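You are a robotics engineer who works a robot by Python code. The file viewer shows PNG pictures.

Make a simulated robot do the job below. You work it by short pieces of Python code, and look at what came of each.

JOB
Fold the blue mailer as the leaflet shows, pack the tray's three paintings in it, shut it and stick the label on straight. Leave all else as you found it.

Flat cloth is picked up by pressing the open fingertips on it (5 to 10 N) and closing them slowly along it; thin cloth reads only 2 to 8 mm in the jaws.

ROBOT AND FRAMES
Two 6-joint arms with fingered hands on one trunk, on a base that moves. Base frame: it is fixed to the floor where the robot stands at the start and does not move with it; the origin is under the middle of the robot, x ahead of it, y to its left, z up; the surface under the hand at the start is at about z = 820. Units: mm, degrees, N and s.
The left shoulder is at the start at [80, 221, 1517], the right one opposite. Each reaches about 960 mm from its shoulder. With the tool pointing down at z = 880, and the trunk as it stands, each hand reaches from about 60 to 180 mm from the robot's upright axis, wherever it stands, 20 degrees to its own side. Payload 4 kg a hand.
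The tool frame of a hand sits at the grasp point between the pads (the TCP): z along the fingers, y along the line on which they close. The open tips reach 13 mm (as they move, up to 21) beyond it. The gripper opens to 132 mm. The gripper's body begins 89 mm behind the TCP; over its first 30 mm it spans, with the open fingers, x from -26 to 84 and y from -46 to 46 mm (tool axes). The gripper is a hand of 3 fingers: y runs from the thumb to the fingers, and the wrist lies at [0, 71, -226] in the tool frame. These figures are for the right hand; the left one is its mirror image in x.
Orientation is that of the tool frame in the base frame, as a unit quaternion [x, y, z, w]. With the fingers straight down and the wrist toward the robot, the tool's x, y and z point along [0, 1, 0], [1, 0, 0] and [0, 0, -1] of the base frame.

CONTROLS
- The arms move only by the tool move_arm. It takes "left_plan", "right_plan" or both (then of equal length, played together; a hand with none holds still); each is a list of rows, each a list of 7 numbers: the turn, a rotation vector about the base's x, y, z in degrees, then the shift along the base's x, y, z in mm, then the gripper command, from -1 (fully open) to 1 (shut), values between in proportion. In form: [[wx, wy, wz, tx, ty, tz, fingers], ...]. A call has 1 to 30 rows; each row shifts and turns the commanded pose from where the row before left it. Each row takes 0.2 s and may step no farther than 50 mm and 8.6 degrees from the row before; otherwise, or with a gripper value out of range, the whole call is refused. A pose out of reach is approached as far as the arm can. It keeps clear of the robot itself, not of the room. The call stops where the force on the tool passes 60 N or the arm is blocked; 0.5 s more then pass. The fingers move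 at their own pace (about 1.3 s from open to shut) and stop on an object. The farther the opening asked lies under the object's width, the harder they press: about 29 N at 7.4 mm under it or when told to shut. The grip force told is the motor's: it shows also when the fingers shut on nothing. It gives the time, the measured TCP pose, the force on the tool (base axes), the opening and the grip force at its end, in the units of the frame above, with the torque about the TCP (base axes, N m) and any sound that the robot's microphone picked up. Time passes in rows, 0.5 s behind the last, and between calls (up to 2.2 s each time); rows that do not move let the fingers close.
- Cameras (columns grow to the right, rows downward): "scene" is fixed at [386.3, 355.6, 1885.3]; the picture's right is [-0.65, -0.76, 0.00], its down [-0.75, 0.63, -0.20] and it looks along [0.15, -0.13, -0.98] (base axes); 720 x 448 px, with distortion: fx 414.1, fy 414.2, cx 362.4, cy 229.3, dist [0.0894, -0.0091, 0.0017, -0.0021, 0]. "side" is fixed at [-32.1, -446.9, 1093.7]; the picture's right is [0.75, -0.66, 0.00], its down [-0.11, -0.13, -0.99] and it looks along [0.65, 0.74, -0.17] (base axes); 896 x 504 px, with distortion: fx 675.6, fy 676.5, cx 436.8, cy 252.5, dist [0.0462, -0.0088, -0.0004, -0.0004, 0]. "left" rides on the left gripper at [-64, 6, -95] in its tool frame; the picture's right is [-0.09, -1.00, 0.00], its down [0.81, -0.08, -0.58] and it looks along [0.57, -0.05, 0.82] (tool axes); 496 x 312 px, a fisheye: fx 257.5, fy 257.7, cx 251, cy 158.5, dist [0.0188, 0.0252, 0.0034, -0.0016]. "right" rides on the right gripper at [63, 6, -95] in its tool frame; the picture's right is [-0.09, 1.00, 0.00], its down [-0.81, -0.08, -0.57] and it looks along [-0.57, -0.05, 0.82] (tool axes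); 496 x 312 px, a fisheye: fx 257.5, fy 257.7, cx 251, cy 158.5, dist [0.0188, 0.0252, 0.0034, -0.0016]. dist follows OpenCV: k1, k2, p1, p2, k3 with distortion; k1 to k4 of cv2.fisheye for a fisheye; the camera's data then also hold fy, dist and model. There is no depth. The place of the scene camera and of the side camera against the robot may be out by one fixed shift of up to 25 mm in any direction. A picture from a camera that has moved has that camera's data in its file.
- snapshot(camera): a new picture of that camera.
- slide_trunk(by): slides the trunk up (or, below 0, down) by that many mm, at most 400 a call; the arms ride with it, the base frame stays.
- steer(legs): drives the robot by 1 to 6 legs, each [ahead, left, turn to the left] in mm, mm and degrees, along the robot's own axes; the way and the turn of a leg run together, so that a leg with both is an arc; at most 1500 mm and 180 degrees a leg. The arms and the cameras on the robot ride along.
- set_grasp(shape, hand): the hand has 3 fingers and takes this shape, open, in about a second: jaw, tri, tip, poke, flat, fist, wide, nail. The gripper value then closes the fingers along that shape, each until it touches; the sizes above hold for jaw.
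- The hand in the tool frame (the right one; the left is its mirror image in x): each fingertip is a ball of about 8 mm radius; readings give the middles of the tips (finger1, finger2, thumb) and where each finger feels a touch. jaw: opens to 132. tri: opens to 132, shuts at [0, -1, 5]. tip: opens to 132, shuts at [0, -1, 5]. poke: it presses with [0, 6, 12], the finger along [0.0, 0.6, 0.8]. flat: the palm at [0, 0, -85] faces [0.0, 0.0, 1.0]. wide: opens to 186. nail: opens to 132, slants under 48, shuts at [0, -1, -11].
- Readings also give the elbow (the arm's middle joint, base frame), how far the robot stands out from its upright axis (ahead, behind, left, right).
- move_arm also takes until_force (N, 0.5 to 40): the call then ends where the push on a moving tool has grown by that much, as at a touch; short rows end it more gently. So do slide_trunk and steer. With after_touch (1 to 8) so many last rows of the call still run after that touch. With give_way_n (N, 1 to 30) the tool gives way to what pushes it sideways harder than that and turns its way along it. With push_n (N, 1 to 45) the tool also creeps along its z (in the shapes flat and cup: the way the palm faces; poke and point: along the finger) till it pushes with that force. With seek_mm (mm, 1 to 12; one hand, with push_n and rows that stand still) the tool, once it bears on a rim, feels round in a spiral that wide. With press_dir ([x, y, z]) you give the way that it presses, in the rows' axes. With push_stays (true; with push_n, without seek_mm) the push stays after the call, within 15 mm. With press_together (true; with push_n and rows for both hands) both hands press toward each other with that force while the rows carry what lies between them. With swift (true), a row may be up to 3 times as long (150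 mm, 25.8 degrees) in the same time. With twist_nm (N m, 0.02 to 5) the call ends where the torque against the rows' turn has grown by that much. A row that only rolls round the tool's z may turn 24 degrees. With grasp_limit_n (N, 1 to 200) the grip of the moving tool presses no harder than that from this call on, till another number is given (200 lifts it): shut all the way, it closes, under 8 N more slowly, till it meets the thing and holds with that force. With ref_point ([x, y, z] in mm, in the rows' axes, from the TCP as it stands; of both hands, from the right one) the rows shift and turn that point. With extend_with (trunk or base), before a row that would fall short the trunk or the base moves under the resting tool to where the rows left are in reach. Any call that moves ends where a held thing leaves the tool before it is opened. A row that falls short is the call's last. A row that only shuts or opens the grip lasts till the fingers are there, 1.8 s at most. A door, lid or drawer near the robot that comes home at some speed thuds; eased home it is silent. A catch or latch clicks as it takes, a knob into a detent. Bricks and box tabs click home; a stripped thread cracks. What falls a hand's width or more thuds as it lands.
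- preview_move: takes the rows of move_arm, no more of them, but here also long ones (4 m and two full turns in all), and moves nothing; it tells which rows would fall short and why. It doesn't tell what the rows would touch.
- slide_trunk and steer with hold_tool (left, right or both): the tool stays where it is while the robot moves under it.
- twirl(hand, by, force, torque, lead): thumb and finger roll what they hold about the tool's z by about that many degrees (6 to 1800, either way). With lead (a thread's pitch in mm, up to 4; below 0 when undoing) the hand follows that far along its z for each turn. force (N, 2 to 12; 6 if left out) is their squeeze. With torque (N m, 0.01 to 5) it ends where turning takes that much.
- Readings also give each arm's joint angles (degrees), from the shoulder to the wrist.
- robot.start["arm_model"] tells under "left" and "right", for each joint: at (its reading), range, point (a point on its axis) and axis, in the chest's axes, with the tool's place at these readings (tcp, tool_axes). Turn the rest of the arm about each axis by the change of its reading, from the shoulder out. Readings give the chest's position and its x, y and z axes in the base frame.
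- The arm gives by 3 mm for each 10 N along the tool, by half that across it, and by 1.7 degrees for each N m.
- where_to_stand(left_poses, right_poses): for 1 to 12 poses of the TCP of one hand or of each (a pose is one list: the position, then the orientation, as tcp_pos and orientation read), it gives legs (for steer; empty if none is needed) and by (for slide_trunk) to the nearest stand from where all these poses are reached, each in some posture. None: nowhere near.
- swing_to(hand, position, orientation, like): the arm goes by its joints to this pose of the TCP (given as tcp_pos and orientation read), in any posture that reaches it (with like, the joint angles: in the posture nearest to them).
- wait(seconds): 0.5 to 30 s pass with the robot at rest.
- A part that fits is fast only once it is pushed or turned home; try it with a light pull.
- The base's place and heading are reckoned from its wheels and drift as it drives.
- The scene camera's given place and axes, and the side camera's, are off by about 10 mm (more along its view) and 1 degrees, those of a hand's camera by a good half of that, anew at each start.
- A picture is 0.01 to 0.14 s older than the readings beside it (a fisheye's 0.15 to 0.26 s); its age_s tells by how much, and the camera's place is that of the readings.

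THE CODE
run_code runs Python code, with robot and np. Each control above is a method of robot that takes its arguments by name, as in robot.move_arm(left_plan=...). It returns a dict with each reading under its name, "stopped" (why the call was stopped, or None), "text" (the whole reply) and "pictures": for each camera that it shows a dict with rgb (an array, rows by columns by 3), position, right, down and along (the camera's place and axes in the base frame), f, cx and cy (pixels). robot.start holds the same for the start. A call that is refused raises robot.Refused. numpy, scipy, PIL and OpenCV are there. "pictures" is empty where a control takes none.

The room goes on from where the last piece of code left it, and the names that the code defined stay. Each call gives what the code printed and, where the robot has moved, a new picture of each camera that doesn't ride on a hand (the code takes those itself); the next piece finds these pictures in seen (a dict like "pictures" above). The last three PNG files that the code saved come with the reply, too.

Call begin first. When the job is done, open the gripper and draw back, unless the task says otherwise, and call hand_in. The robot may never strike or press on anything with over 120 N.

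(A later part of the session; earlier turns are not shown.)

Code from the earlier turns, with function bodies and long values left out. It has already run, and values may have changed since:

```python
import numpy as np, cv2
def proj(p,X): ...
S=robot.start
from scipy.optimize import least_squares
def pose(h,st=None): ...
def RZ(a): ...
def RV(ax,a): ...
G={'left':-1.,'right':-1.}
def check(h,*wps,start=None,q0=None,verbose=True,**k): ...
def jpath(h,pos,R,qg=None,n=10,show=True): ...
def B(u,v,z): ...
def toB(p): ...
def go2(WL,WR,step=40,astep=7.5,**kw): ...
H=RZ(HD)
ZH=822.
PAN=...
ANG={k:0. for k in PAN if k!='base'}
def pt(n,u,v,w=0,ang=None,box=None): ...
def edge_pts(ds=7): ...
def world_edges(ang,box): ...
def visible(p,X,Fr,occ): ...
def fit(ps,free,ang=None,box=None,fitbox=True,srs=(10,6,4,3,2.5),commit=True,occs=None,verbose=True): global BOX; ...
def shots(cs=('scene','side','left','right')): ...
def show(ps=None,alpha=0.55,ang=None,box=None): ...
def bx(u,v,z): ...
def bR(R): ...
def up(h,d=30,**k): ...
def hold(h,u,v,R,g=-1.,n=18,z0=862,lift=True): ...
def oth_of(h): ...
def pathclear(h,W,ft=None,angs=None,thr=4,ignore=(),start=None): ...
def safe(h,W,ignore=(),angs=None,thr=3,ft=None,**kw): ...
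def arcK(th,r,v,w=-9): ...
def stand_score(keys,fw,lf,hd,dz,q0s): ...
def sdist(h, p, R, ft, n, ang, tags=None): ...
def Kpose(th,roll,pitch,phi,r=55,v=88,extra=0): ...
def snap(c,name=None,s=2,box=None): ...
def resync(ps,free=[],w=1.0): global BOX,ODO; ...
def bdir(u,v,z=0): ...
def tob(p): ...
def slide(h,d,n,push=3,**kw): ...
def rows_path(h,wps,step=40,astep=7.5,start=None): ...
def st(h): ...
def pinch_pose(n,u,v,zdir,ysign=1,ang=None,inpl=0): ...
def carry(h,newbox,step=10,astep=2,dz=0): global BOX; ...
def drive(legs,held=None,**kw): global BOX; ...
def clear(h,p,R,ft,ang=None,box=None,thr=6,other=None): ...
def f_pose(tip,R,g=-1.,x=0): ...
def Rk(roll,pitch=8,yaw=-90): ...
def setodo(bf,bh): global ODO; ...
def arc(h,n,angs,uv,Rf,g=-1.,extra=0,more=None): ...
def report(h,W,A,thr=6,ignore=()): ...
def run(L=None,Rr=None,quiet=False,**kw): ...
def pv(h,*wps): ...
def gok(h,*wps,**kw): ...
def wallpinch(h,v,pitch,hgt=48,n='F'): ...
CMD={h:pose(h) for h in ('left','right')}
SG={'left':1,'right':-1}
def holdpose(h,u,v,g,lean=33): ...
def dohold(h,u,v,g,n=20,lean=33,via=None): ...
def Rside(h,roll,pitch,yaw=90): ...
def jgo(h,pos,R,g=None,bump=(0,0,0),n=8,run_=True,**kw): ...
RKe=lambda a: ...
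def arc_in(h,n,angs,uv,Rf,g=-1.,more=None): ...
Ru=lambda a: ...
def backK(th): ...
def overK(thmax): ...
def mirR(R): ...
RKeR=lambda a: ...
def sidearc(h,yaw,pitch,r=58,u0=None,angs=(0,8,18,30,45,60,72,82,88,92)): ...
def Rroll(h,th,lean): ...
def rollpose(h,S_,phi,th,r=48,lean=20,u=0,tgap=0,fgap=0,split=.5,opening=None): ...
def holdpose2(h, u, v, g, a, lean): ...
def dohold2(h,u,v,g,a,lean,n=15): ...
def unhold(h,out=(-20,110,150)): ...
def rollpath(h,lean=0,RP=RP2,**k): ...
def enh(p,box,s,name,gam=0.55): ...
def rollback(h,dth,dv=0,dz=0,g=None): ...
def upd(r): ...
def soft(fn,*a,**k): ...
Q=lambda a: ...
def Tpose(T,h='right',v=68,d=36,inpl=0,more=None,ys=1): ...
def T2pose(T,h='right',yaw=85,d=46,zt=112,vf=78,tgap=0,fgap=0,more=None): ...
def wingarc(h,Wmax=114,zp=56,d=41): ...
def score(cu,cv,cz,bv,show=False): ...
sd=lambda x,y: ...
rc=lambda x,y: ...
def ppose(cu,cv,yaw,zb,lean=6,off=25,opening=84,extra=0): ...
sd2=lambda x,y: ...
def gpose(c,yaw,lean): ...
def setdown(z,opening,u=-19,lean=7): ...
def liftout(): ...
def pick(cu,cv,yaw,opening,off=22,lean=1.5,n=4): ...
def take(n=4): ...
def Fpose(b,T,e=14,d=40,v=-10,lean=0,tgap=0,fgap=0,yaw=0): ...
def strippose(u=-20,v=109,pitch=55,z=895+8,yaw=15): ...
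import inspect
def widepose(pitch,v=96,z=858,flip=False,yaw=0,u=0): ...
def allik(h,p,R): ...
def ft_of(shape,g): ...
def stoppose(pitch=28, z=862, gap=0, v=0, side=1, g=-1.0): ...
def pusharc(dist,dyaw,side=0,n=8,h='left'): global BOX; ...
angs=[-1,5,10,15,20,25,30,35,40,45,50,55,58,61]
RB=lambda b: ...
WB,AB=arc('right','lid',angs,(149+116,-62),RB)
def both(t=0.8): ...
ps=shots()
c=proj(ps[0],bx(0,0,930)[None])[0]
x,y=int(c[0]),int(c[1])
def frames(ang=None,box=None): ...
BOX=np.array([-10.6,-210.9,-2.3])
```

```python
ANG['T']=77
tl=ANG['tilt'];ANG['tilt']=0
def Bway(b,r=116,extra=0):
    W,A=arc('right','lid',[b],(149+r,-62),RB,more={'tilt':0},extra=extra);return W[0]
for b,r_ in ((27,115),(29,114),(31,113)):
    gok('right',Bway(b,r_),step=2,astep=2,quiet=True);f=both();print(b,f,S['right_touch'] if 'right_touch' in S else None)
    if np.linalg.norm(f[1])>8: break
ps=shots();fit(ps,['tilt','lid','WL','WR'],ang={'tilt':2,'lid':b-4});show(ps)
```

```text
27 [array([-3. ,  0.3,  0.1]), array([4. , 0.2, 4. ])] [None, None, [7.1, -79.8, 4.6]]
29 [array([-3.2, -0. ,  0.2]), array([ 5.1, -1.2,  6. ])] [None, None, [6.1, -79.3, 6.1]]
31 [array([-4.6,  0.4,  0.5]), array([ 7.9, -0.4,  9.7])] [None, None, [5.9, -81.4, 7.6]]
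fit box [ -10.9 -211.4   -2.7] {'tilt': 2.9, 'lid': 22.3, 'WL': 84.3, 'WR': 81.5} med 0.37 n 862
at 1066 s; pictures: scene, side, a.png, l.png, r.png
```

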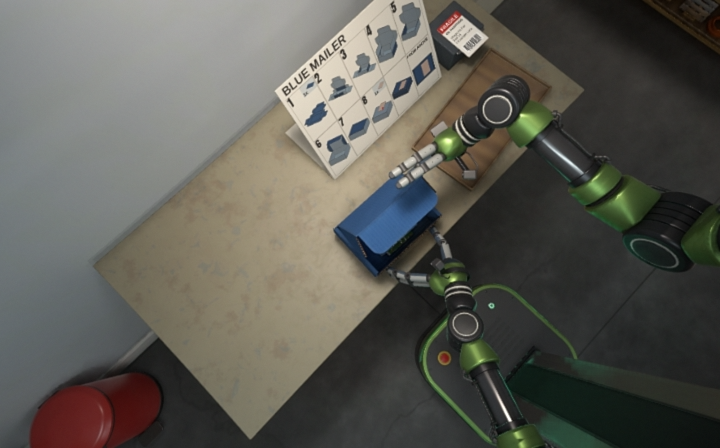

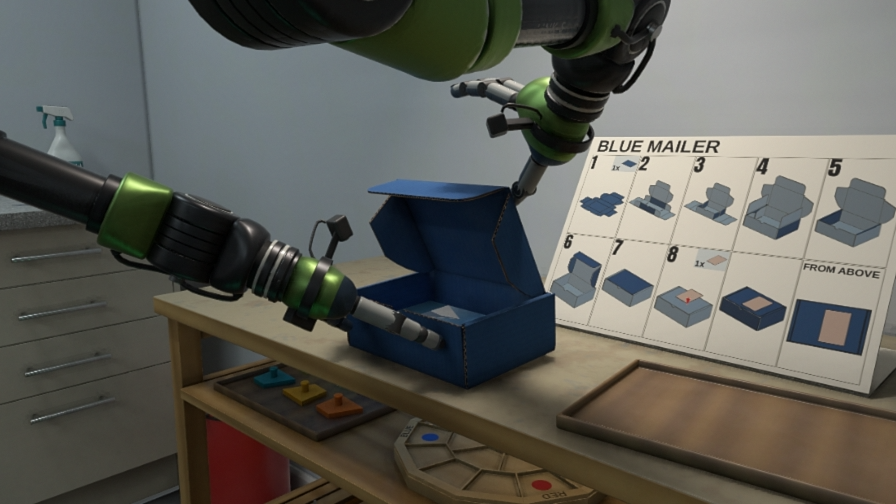

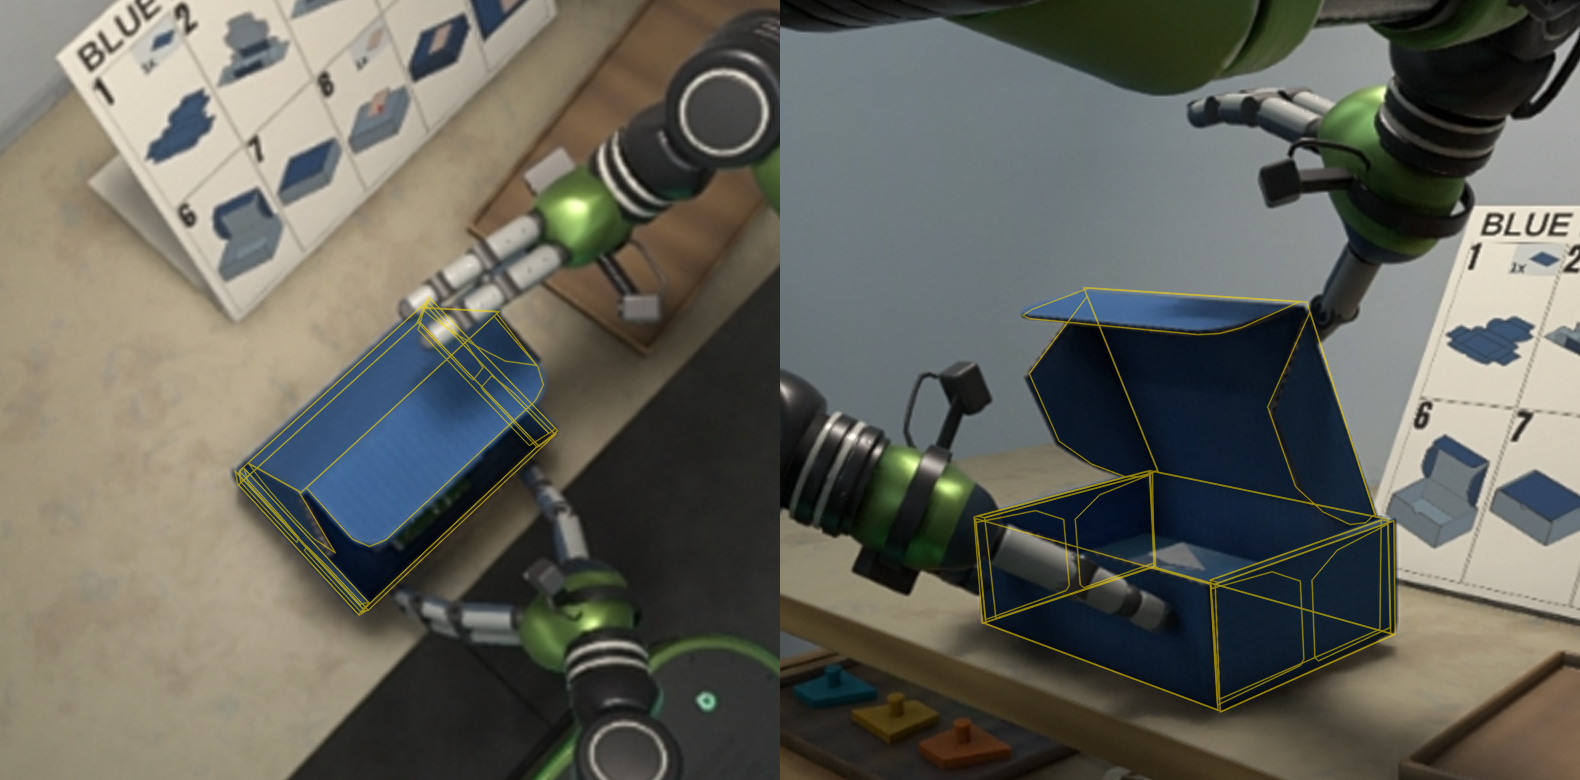

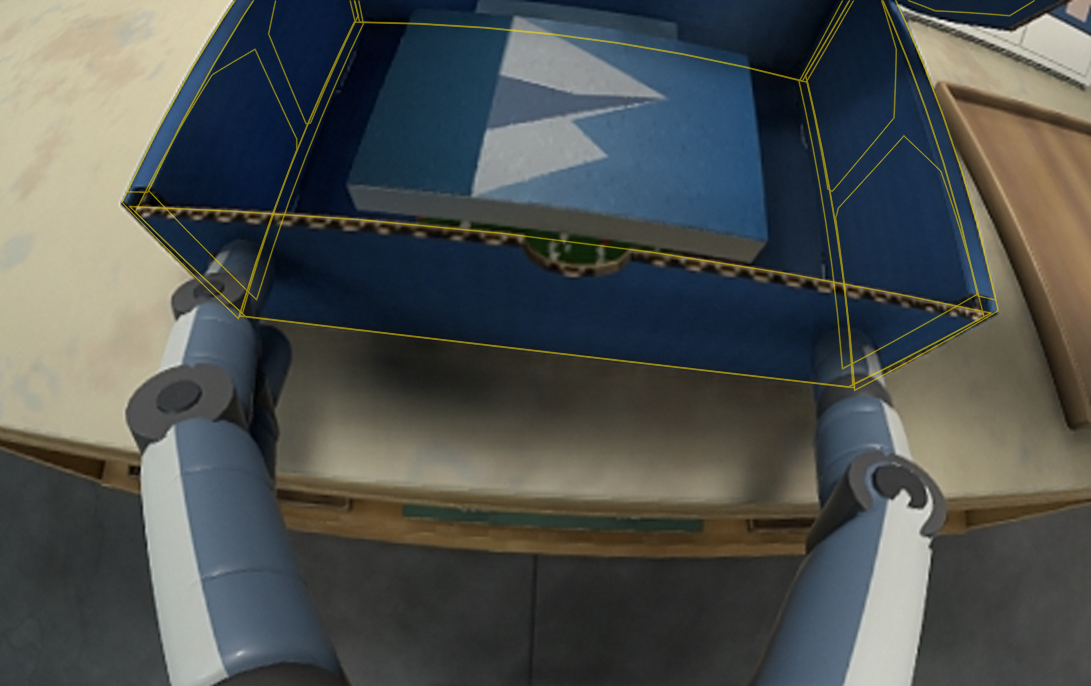

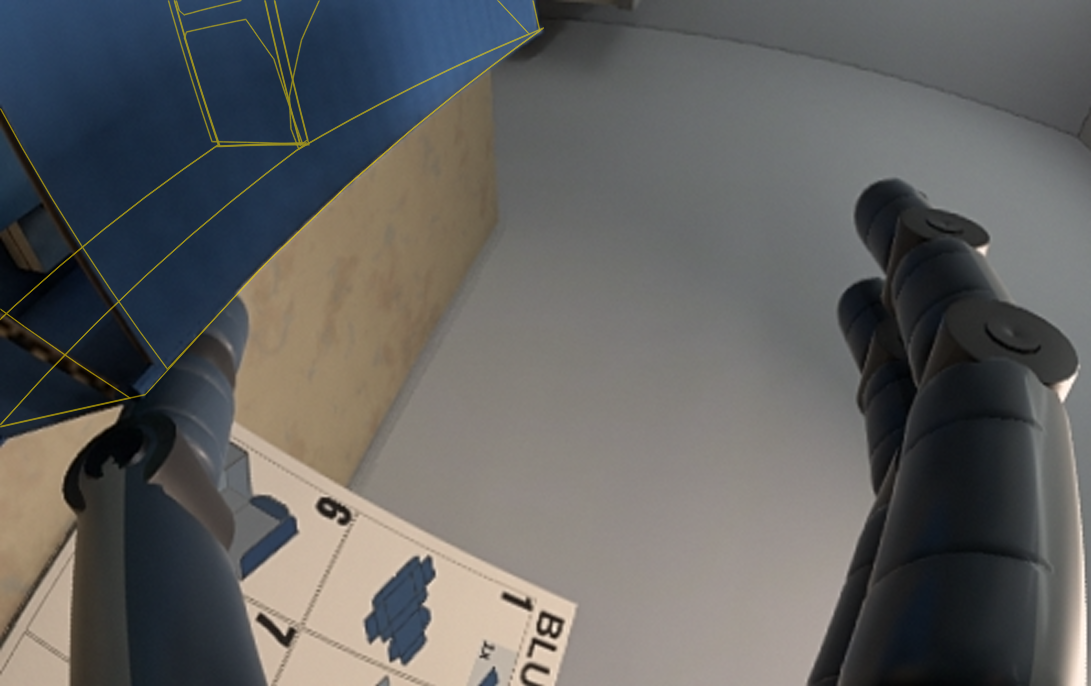

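```python
ANG['tilt']=0
gok('right',*[Bway(b) for b in (27,23,19,15,10,5,0)],Bway(-3,116,8),step=3,astep=2,quiet=True);print(both())
ps=shots();fit(ps,['tilt','lid','WL','WR','T'],ang={'tilt':0,'lid':3});show(ps);st('right');st('left')
```

```text
[array([-0.4,  0.3,  0.2]), array([-0.2,  0.2, -0.1])]
fit box [  -8.6 -215.    -4.7] {'tilt': -0.4, 'lid': 10.9, 'WL': 81.0, 'WR': 78.0, 'T': 78.1} med 0.31 n 883
right [[65.0, -34.0, 1159.0], [89.0, -34.0, 1159.0], [81.0, -54.0, 1012.0]] F [-0.2 -0.2 -0.5] None
left [[-92.0, 78.0, 880.0], [-104.0, 76.0, 859.0], [-86.0, -72.0, 869.0]] F [-1.2  0.  -0.6] None
at 1073 s; pictures: scene, side, a.png, l.png, r.png
```

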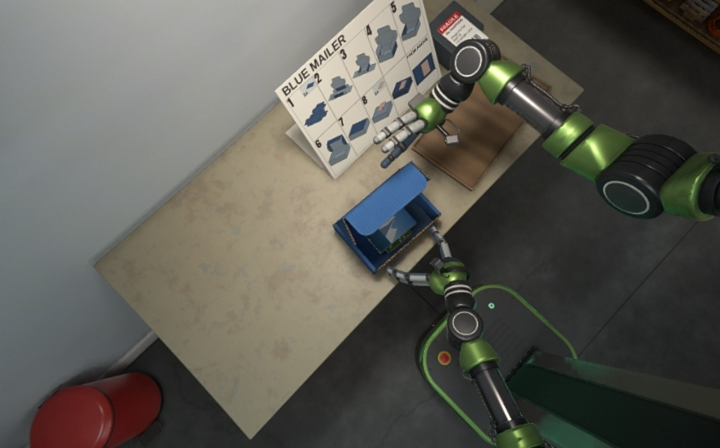

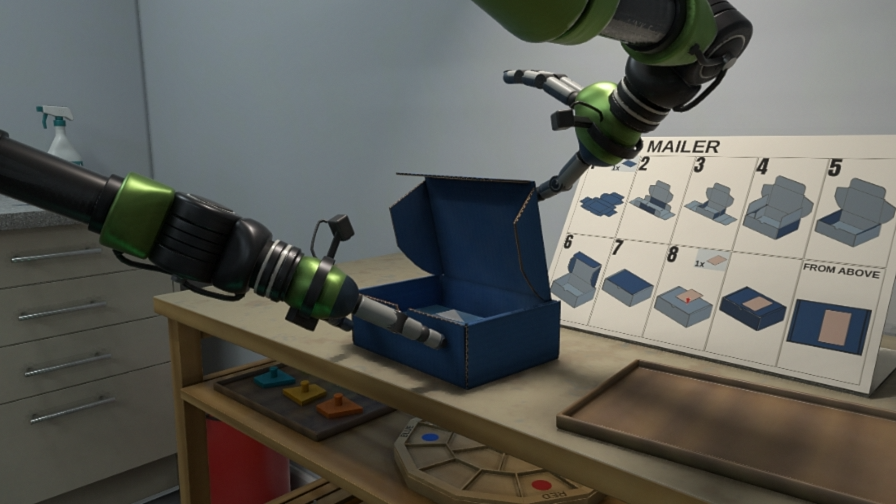

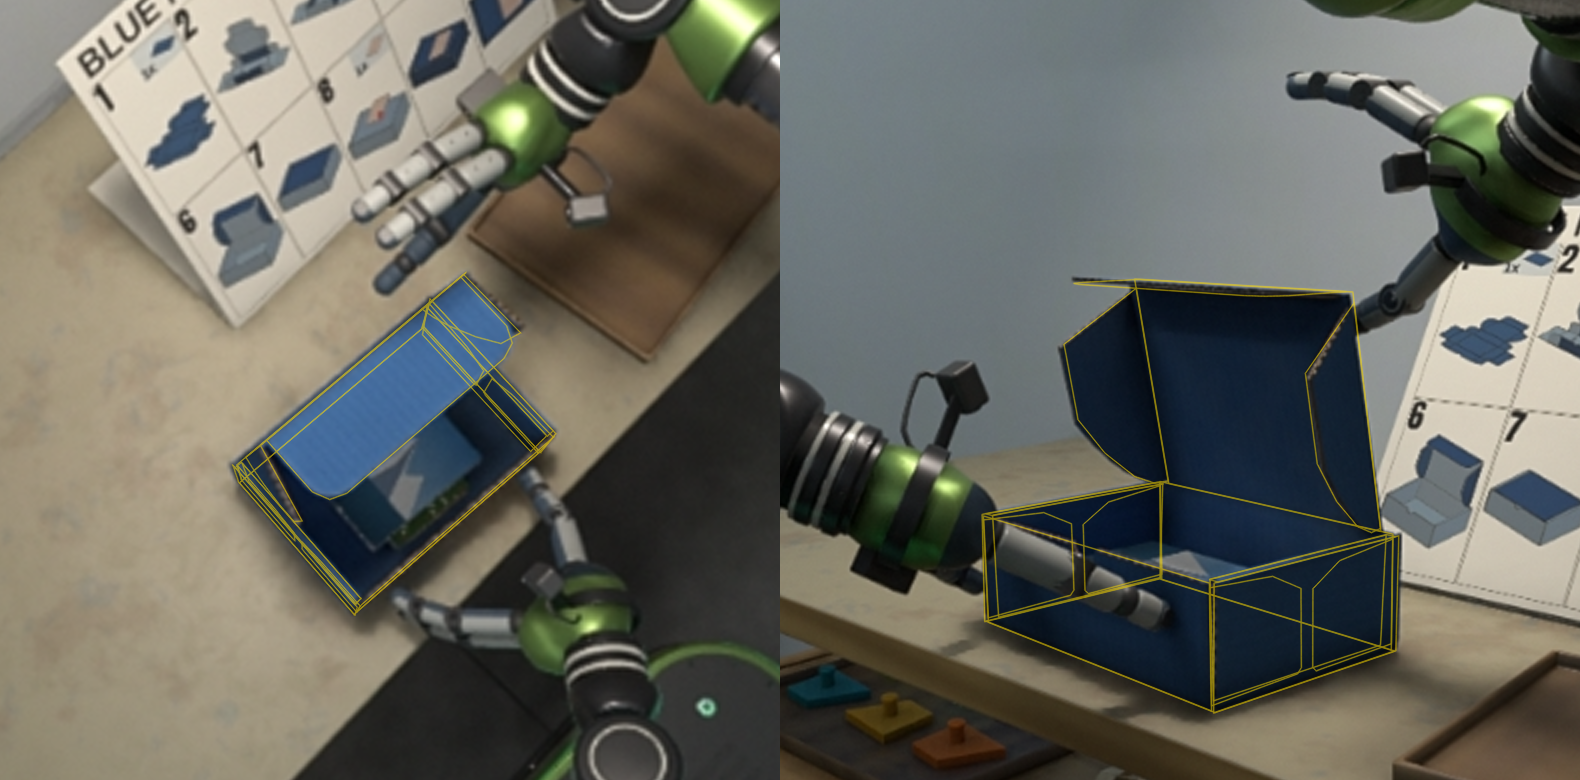

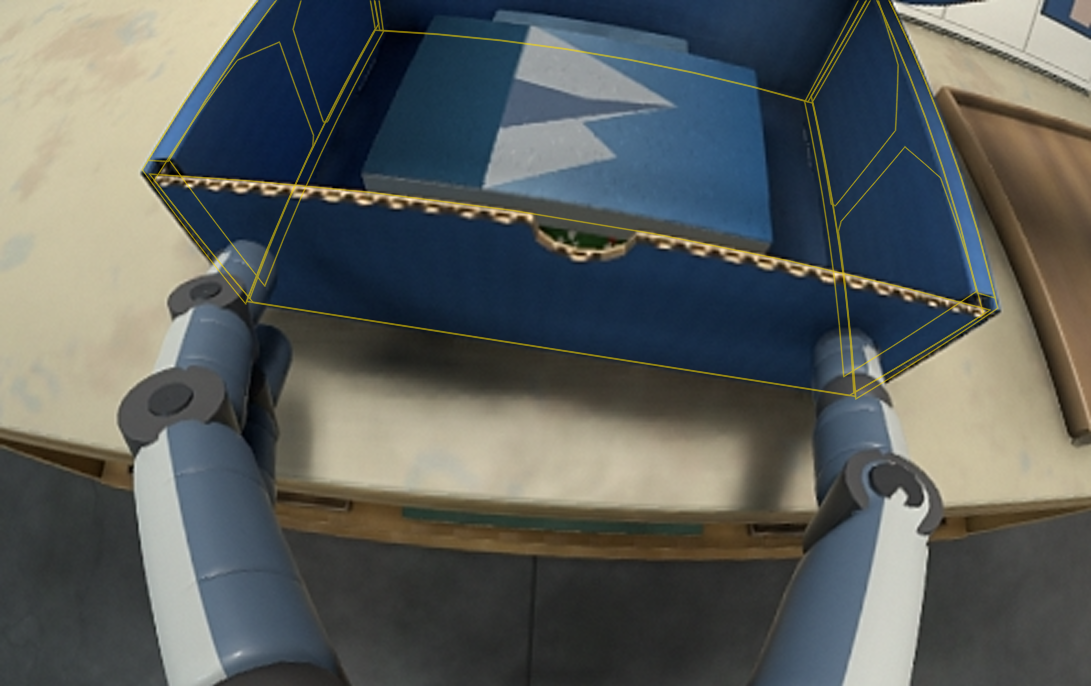

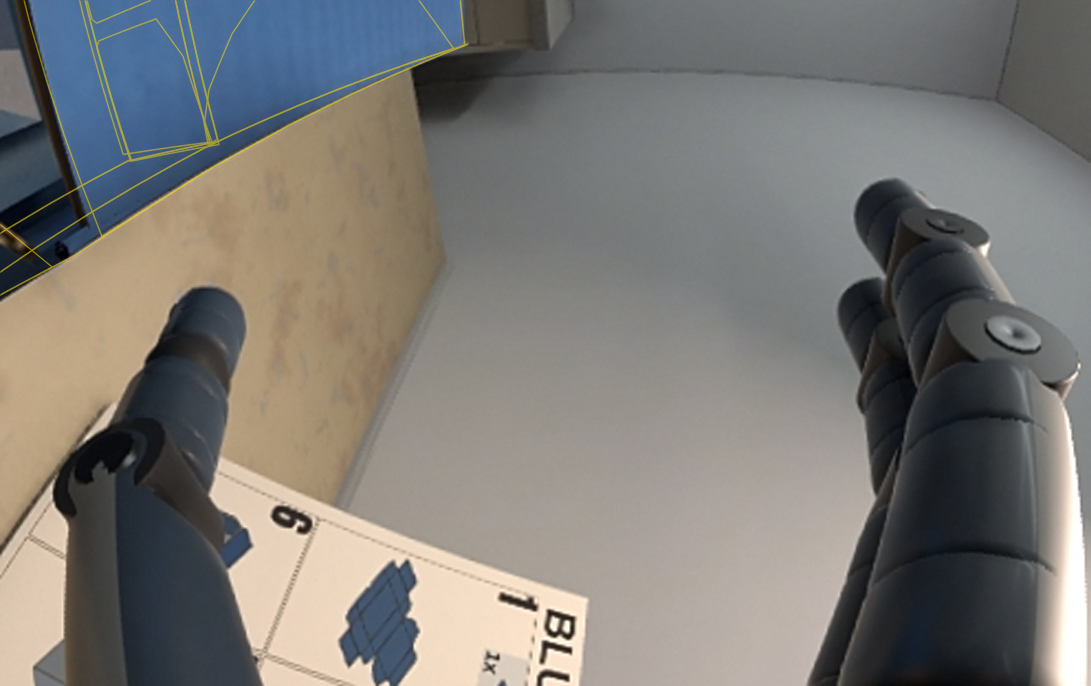

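```python
ANG['tilt']=0;ANG['lid']=10.4;ANG['T']=77.5
def Wpose(h,Wa,roll,pitch,yaw=90,d=45,r0=97,lgap=0.5,wgap=0,lid=None):
    # roll>0: fingers in front on the wing, thumb behind the lid; roll<0: thumb on the wing, fingers behind the lid
    s=SG[h];n='WL' if s>0 else 'WR';an={n:Wa}
    if lid is not None: an['lid']=lid
    Fr=frames(an);Rw,tw=Fr[n];Rl,tl=Fr['lid']
    R=Rside(h,0,pitch,yaw);R=RV(R[:,2],s*roll)@R
    if (R[:,1]@bdir(-1,0))*roll<0: R=Rside(h,0,pitch,yaw);R=RV(R[:,2],-s*roll)@R
    def ev(x):
        p=bx(*x[:3]);w=x[3]
        F=[p+R@np.array([xx,w/2+8,4.5]) for xx in (-12,12)];T=[p+R@np.array([0,-w/2-9,3.5])]
        a,b=(F,T) if roll>0 else (T,F)
        a=max([(q-tw)@Rw for q in a],key=lambda q:q[2]);b=max([(q-tl)@Rl for q in b],key=lambda q:q[2])
        return [-a[2]-9.5-wgap,s*a[1]-96.6-d,a[0]-149-r0,-b[2]-9.5-lgap],(p,R,1-w/66),(a,b)
    x=least_squares(lambda x:ev(x)[0],[40,s*100,990,36]).x
    return ev(x)[1],an,np.round(x),np.round(ev(x)[2][1])
for h in ('left','right'):
    for roll in (100,80,-55,-70):
        for pitch in (10,25):
            w,an,x,b=Wpose(h,125,roll,pitch)
            print(h,roll,pitch,x,b,[q for q in allik(h,w[0],w[1]) if q[5]<0],clear(h,w[0],w[1],ft_of('jaw',w[2]),an,thr=2))
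print(S['left_joint angles'],S['right_joint angles'])
```

```text
left 100 10 [ 42.  84. 975.  36.] [233.  80. -10.] [] {'lid:t3': 1.0, 'WL:f3': 0.0}
left 100 25 [ 42.  86. 977.  35.] [233.  81. -10.] [[13, 30, 0, 36, 87, -64, 135]] {'lid:t3': 1.0, 'WL:f3': 0.0}
left 80 10 [ 41.  86. 966.  44.] [213.  83. -10.] [] {'lid:t3': 1.0, 'WL:f3': 0.0}
left 80 25 [ 41.  90. 968.  43.] [215.  89. -10.] [[12, 27, 0, 43, 72, -57, 162]] {'lid:t3': 1.0, 'WL:f3': 1.0}
left -55 10 [  40.   79. 1000.   46.] [281.  70. -10.] [] {'lid:f3': 1.0, 'WL:t3': 0.0}
left -55 25 [  40.   74. 1000.   46.] [278.  58. -10.] [] {'lid:f3': 1.0, 'WL:t3': 1.0}
left -70 10 [ 40.  80. 992.  38.] [265.  72. -10.] [] {'lid:f3': 1.0, 'WL:t3': 1.0}
left -70 25 [ 41.  78. 992.  38.] [263.  65. -10.] [] {'lid:f3': 1.0, 'WL:t3': 0.0}
right 100 10 [ 42. -84. 975.  36.] [233. -80. -10.] [[6, 24, 0, 34, 111, -58, 128]] {'lid:t3': 1.0, 'WR:f3': 0.0}
right 100 25 [ 42. -86. 977.  35.] [233. -81. -10.] [[4, 16, 0, 58, 87, -48, 146]] {'lid:t3': 1.0, 'WR:f3': 0.0}
right 80 10 [ 41. -86. 966.  44.] [213. -83. -10.] [[6, 21, 0, 42, 95, -49, 157]] {'lid:t3': 1.0, 'WR:f3': 1.0}
right 80 25 [ 41. -90. 968.  43.] [215. -89. -10.] [] {'lid:t3': 1.0, 'WR:f3': 0.0}
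right -55 10 [  40.  -79. 1000.   46.] [281. -70. -10.] [] {'lid:f3': 1.0, 'WR:t3': 1.0}
right -55 25 [  40.  -74. 1000.   46.] [278. -58. -10.] [[1, 42, 0, 27, 36, -103, -53]] {'lid:f3': 1.0, 'WR:t3': 0.0}
right -70 10 [ 40. -80. 992.  38.] [265. -72. -10.] [] {'lid:f3': 1.0, 'WR:t3': 1.0}
right -70 25 [ 41. -78. 992.  38.] [263. -65. -10.] [] {'lid:f3': 1.0, 'WR:t3': 1.0}
[-27.0, -13.0, 0.0, 77.7, 90.9, -15.7, 13.7] [1.8, 30.5, 0.0, 56.4, 42.8, -84.6, -91.3]
at 1073 s; pictures: none, as the robot has not moved
```

```python
for h in ('left','right'): CMD[h]=pose(h)
# right: out to the right
p,R=pose('right')
Wr=[(p+bdir(0,-90,15),R,-1.),(B(-70,-520,1120),Rside('right',10,20,85),-1.)]
print(pathclear('right',Wr,thr=20),pv('right',*Wr));check('right',*Wr)
# left: back off, up, round to the left
p,R=pose('left')
Wl=[(p+bdir(-25,0,5),R,-1.),(p+bdir(-35,20,70),R,-1.)]
print(pathclear('left',Wl,thr=8),pv('left',*Wl));check('left',*Wl)
```

```text
{} None
right maxerr 0.0 at 6/9 min [   4.   13.   58.   34. -108. -103.] max [ 31.  31.  96.  43. -88. -92.] end [  31.   13.   96.   34. -108. -103.] jump 9.0
{} None
left maxerr 0.0 at 1/3 min [-28. -24.  82.  61. -21.  16.] max [-24. -17.  99.  90. -15.  44.] end [-24. -24.  99.  61. -21.  44.] jump 17.0
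at 1073 s; pictures: scene, side
```

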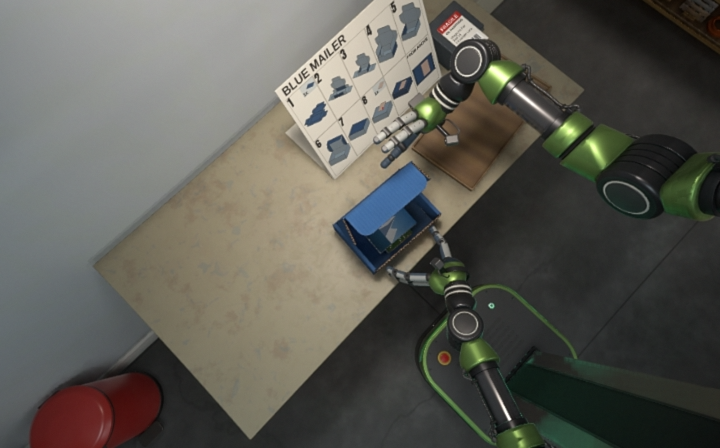

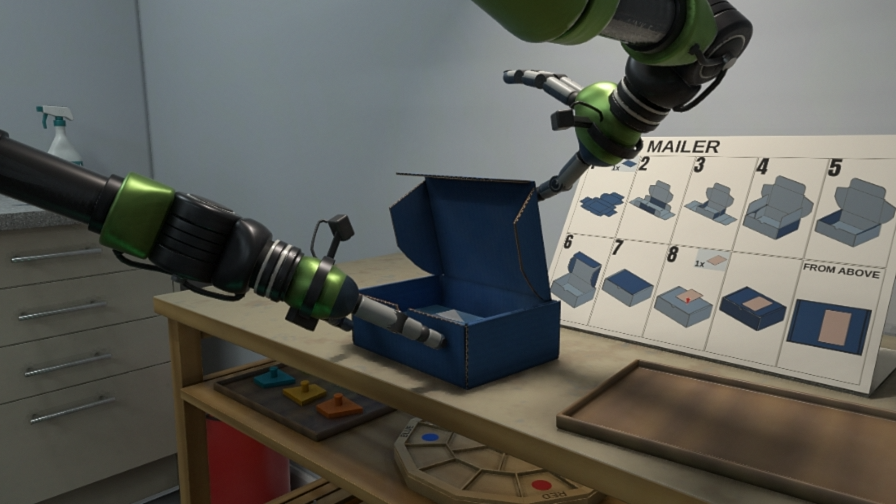

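```python
safe('right',Wr,step=25);safe('left',Wl,step=12,thr=0)
pre={}
for h in ('left','right'):
    w,an,x,b=Wpose(h,80,100,25)
    pre[h]=(w[0]+bdir(-20,SG[h]*110,110),w[1],w[2])
    print(h,x,b,toB(pre[h][0]).round(),allik(h,*pre[h][:2]))
Wl=jgo('left',*pre['left'][:2],g=pre['left'][2],bump=(-30,40,60),run_=False,n=10)
print([tob(w[0]).round(0).tolist() for w in Wl]);print(pathclear('left',Wl,thr=25),pv('left',*Wl))
q=[q for q in allik('right',*pre['right'][:2]) if q[5]<0][0]
Wr=[(w[0],w[1],pre['right'][2]) for w in jpath('right',*pre['right'][:2],qg=np.array(q,float),n=14,show=False)]
print([toB(w[0]).round(0).tolist() for w in Wr]);print(pathclear('right',Wr,thr=25),pv('right',*Wr))
```

```text
left [ 41. 121. 977.  36.] [233. 116. -10.] [  31.   13. 1087.] [[28, 30, 0, 55, 78, -81, 153], [28, 30, 0, 55, -102, 81, -27]]
right [  41. -121.  977.   36.] [ 233. -116.  -10.] [  -6. -447. 1087.] [[23, 12, 0, 82, 74, -69, 166], [23, 12, 0, 82, -106, 69, -14]]
[[-114.0, 32.0, 934.0], [-99.0, 48.0, 935.0], [-83.0, 64.0, 941.0], [-67.0, 82.0, 952.0], [-49.0, 100.0, 967.0], [-31.0, 120.0, 985.0], [-13.0, 142.0, 1006.0], [2.0, 168.0, 1030.0], [14.0, 197.0, 1057.0], [21.0, 231.0, 1087.0]]
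{'T:t1': (-1.0, 5), 'T:t2': (0.0, 5), 'WL:t2': (4.0, 5), 'WL:t3': (-9.0, 5), 'WL:t1': (23.0, 5), 'T:t3': (20.0, 5)} None
[[-35.0, -527.0, 1124.0], [0.0, -537.0, 1127.0], [28.0, -552.0, 1125.0], [49.0, -569.0, 1118.0], [61.0, -586.0, 1105.0], [64.0, -598.0, 1087.0], [59.0, -603.0, 1067.0], [49.0, -599.0, 1047.0], [34.0, -585.0, 1031.0], [19.0, -562.0, 1022.0], [5.0, -533.0, 1023.0], [-5.0, -502.0, 1034.0], [-9.0, -473.0, 1055.0], [-6.0, -447.0, 1087.0]]
{} None
at 1078 s; pictures: scene, side
```

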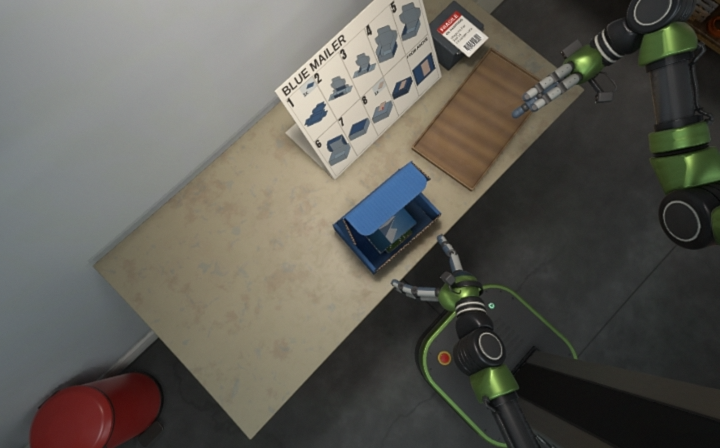

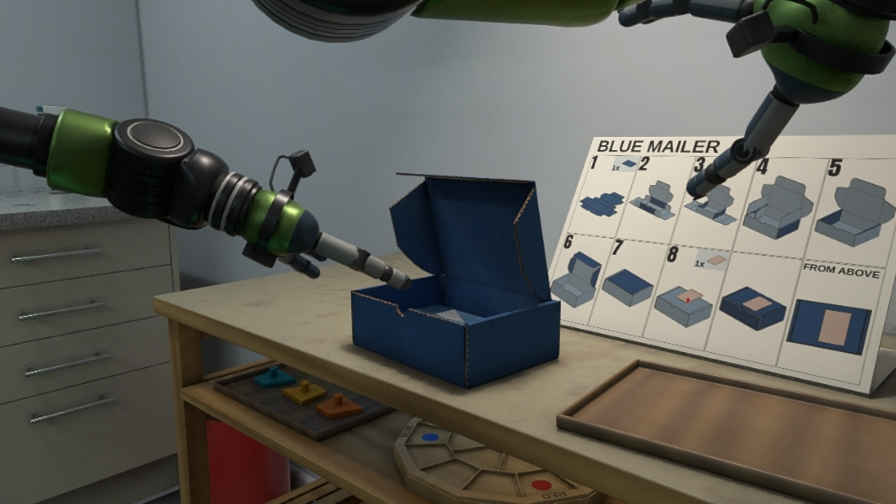

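```python
Wl=jgo('left',*pre['left'][:2],g=pre['left'][2],bump=(-50,110,30),run_=False,n=10)
print(pathclear('left',Wl,thr=30),pv('left',*Wl))
safe('left',Wl,thr=20,step=25)
Wr=[(w[0]+bdir(-50,0,30)*np.sin(np.pi*(i+1)/14),w[1],w[2]) for i,w in enumerate(Wr)]
safe('right',Wr,thr=20,step=25)
r=upd(robot.slide_trunk(by=-60))
for h in ('left','right'): CMD[h]=pose(h)
print(S['left_joint angles'],S['right_joint angles'])
ps=shots();fit(ps,['lid','WL','WR']);show(ps)
```

```text
{'F:f3': (28.0, 1), 'F:t3': (22.0, 2), 'SL:f3': (28.0, 1), 'eFL:f3': (30.0, 1), 'SL:t3': (24.0, 2), 'ML:t3': (23.0, 2), 'IL:t3': (23.0, 2), 'eFL:t3': (26.0, 2)} None
[26.8, 29.2, 0.0, 56.5, 77.2, -80.5, 153.8] [24.0, 12.8, 0.0, 80.7, 75.6, -70.3, 164.5]
fit box [  -5.7 -213.6   -4.6] {'lid': 11.5, 'WL': 79.1, 'WR': 77.1} med 0.31 n 1075
at 1094 s; pictures: scene, side, a.png, l.png, r.png
```

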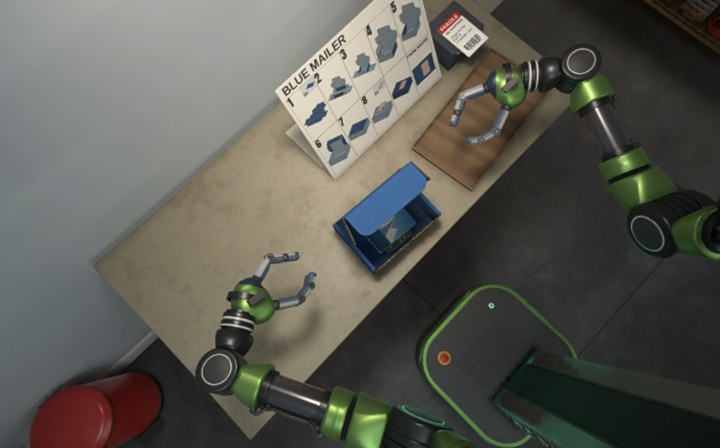

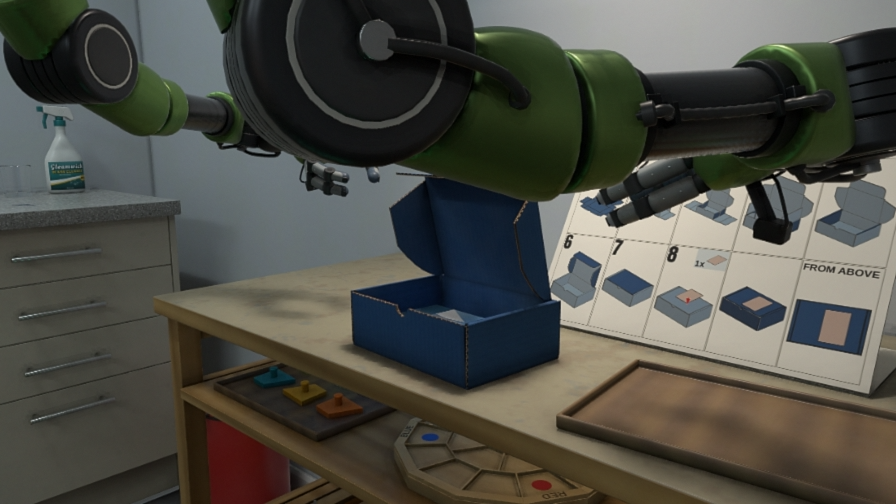

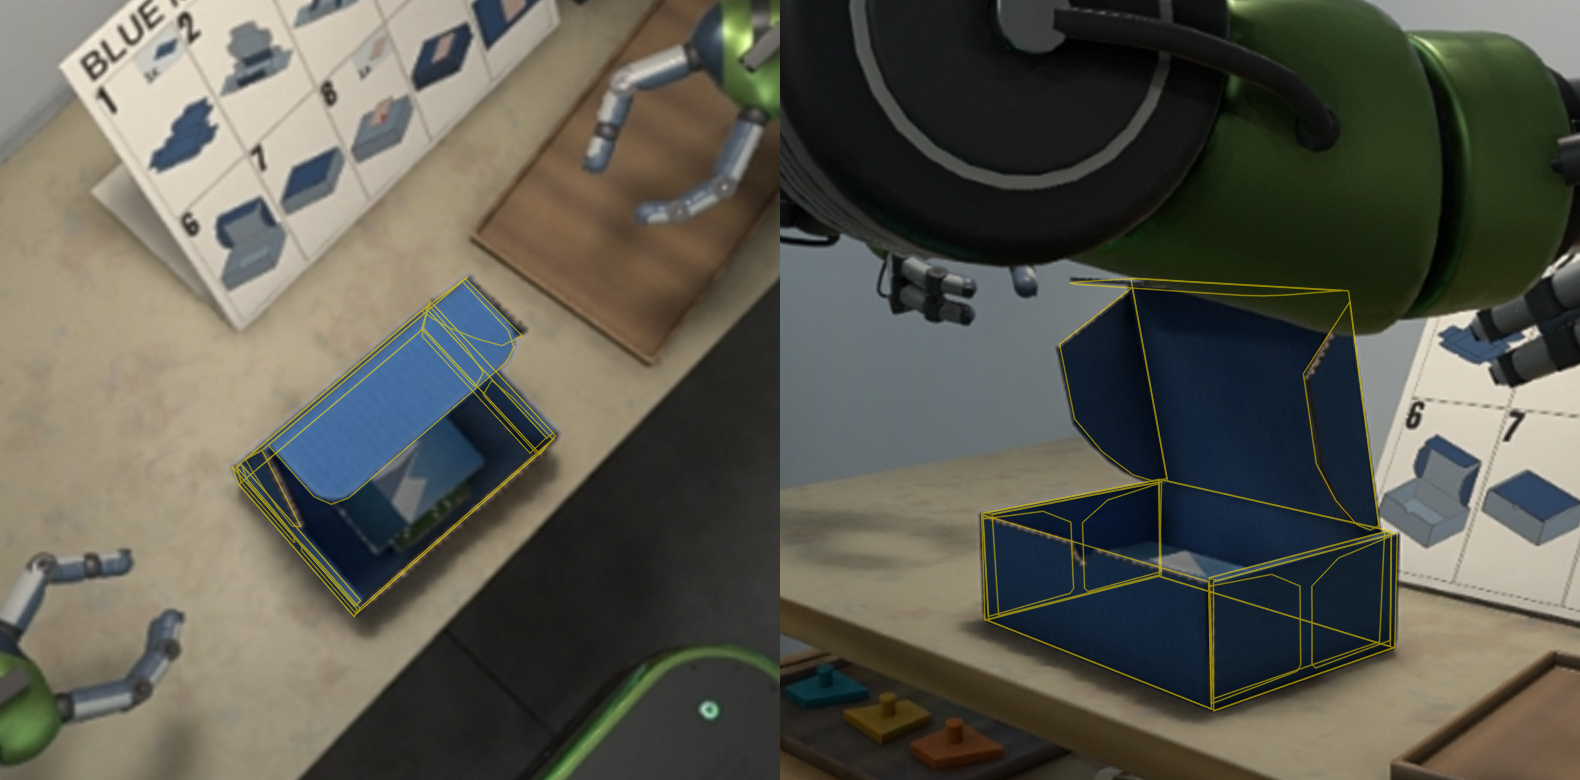

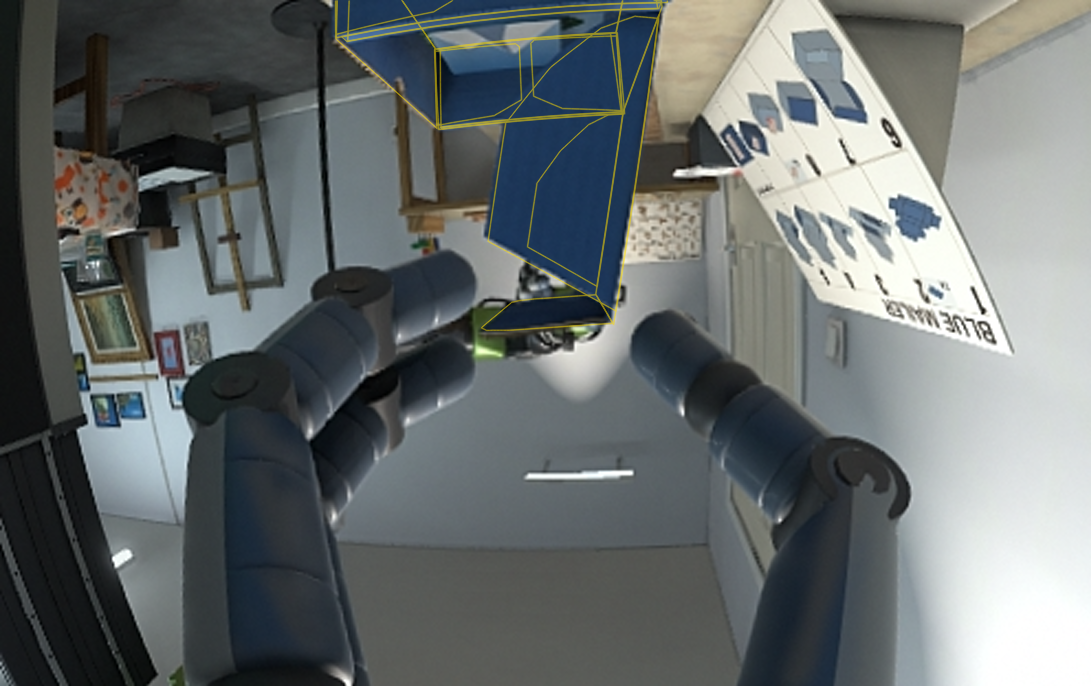

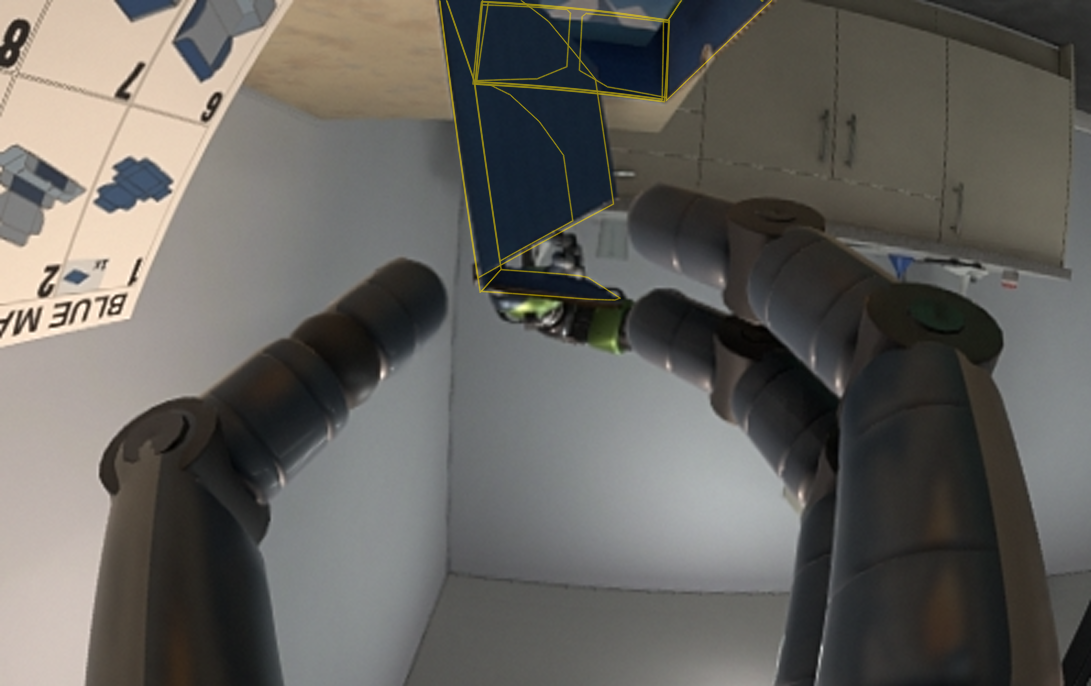

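```python
def Wpose2(h,Wa,roll=101,pitch=25,w=36.,r0=100,lgap=0.5,wgap=0):
    s=SG[h];n='WL' if s>0 else 'WR';an={n:Wa}
    Fr=frames(an);Rw,tw=Fr[n];Rl,tl=Fr['lid']
    R=Wpose(h,100,roll,pitch)[0][1]
    def ev(x):
        p=bx(*x[:3])
        F=[p+R@np.array([xx,w/2+8,4.5]) for xx in (-12,12)];T=p+R@np.array([0,-w/2-9,3.5])
        a=max([(q-tw)@Rw for q in F],key=lambda q:q[2]);b=(T-tl)@Rl
        return [-a[2]-9.5-wgap,a[0]-149-r0,-b[2]-9.5-lgap],(p,R,1-w/66),(s*a[1]-96.6,b)
    x=least_squares(lambda x:ev(x)[0],[40,s*100,990]).x
    return ev(x)[1],an,np.round(x),np.round(ev(x)[2][0]),np.round(ev(x)[2][1])
print(G)
PW={}
for h in ('left','right'):
    for Wa,lg in ((80,3),(95,3),(105,2),(115,1),(125,0),(131,0)):
        w,an,x,d,b=Wpose2(h,Wa,lgap=lg);print(h,Wa,x,d,b,clear(h,w[0],w[1],ft_of('jaw',w[2]),an,thr=4))
    w=Wpose2(h,79,lgap=3,wgap=14)[0];PW[h]=[(w[0]+bdir(0,SG[h]*40,10),w[1],G[h]),(w[0],w[1],G[h])]
    print(pathclear(h,PW[h],thr=10),pv(h,*PW[h],Wpose2(h,131)[0]))
go2(PW['left'],PW['right'],step=15,quiet=True)
ps=shots();fit(ps,['lid','WL','WR']);show(ps);st('left');st('right')
```

```text
{'left': 0.4569212288430563, 'right': 0.45692122884305697}
left 80 [ 42. 120. 980.] 43.0 [236. 115. -13.] {'WL:f3': 0.0}
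left 95 [ 42. 110. 980.] 40.0 [236. 104. -12.] {'WL:f3': 1.0}
left 105 [ 41. 102. 979.] 40.0 [236.  97. -11.] {'lid:t3': 3.0, 'WL:f3': 0.0, 'WL:t3': 3.0}
left 115 [ 40.  94. 979.] 42.0 [236.  89. -10.] {'lid:t3': 1.0, 'WL:f3': 0.0, 'WL:t3': 4.0}
left 125 [ 39.  85. 979.] 46.0 [236.  79. -10.] {'lid:t3': 1.0, 'WL:f3': 0.0}
left 131 [ 39.  79. 979.] 49.0 [236.  73.  -9.] {'lid:t3': 0.0, 'WL:f3': 0.0}
{} None
right 80 [  42. -120.  980.] 43.0 [ 236. -115.  -12.] {'WR:f3': 0.0}
right 95 [  42. -110.  980.] 40.0 [ 236. -104.  -13.] {'WR:f3': 1.0}
right 105 [  41. -102.  979.] 40.0 [236. -97. -11.] {'lid:t3': 3.0, 'WR:f3': 1.0, 'WR:t3': 3.0}
right 115 [ 40. -94. 979.] 42.0 [236. -89. -10.] {'lid:t3': 1.0, 'WR:f3': 1.0, 'WR:t3': 4.0}
right 125 [ 39. -85. 979.] 46.0 [236. -79.  -9.] {'lid:t3': 0.0, 'WR:f3': 1.0}
right 131 [ 39. -79. 979.] 49.0 [236. -73. -10.] {'lid:t3': 1.0, 'WR:f3': 1.0}
{} None
fit box [  -6.2 -213.7   -4.4] {'lid': 11.6, 'WL': 81.0, 'WR': 76.7} med 0.41 n 1017
left [[20.0, 137.0, 964.0], [15.0, 128.0, 984.0], [69.0, 130.0, 984.0]] F [ 0.5 -0.2  0.2] None
right [[17.0, -139.0, 959.0], [13.0, -128.0, 981.0], [68.0, -131.0, 979.0]] F [ 0.7 -0.2 -0.4] None
at 1096 s; pictures: scene, side, a.png, l.png, r.png
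```

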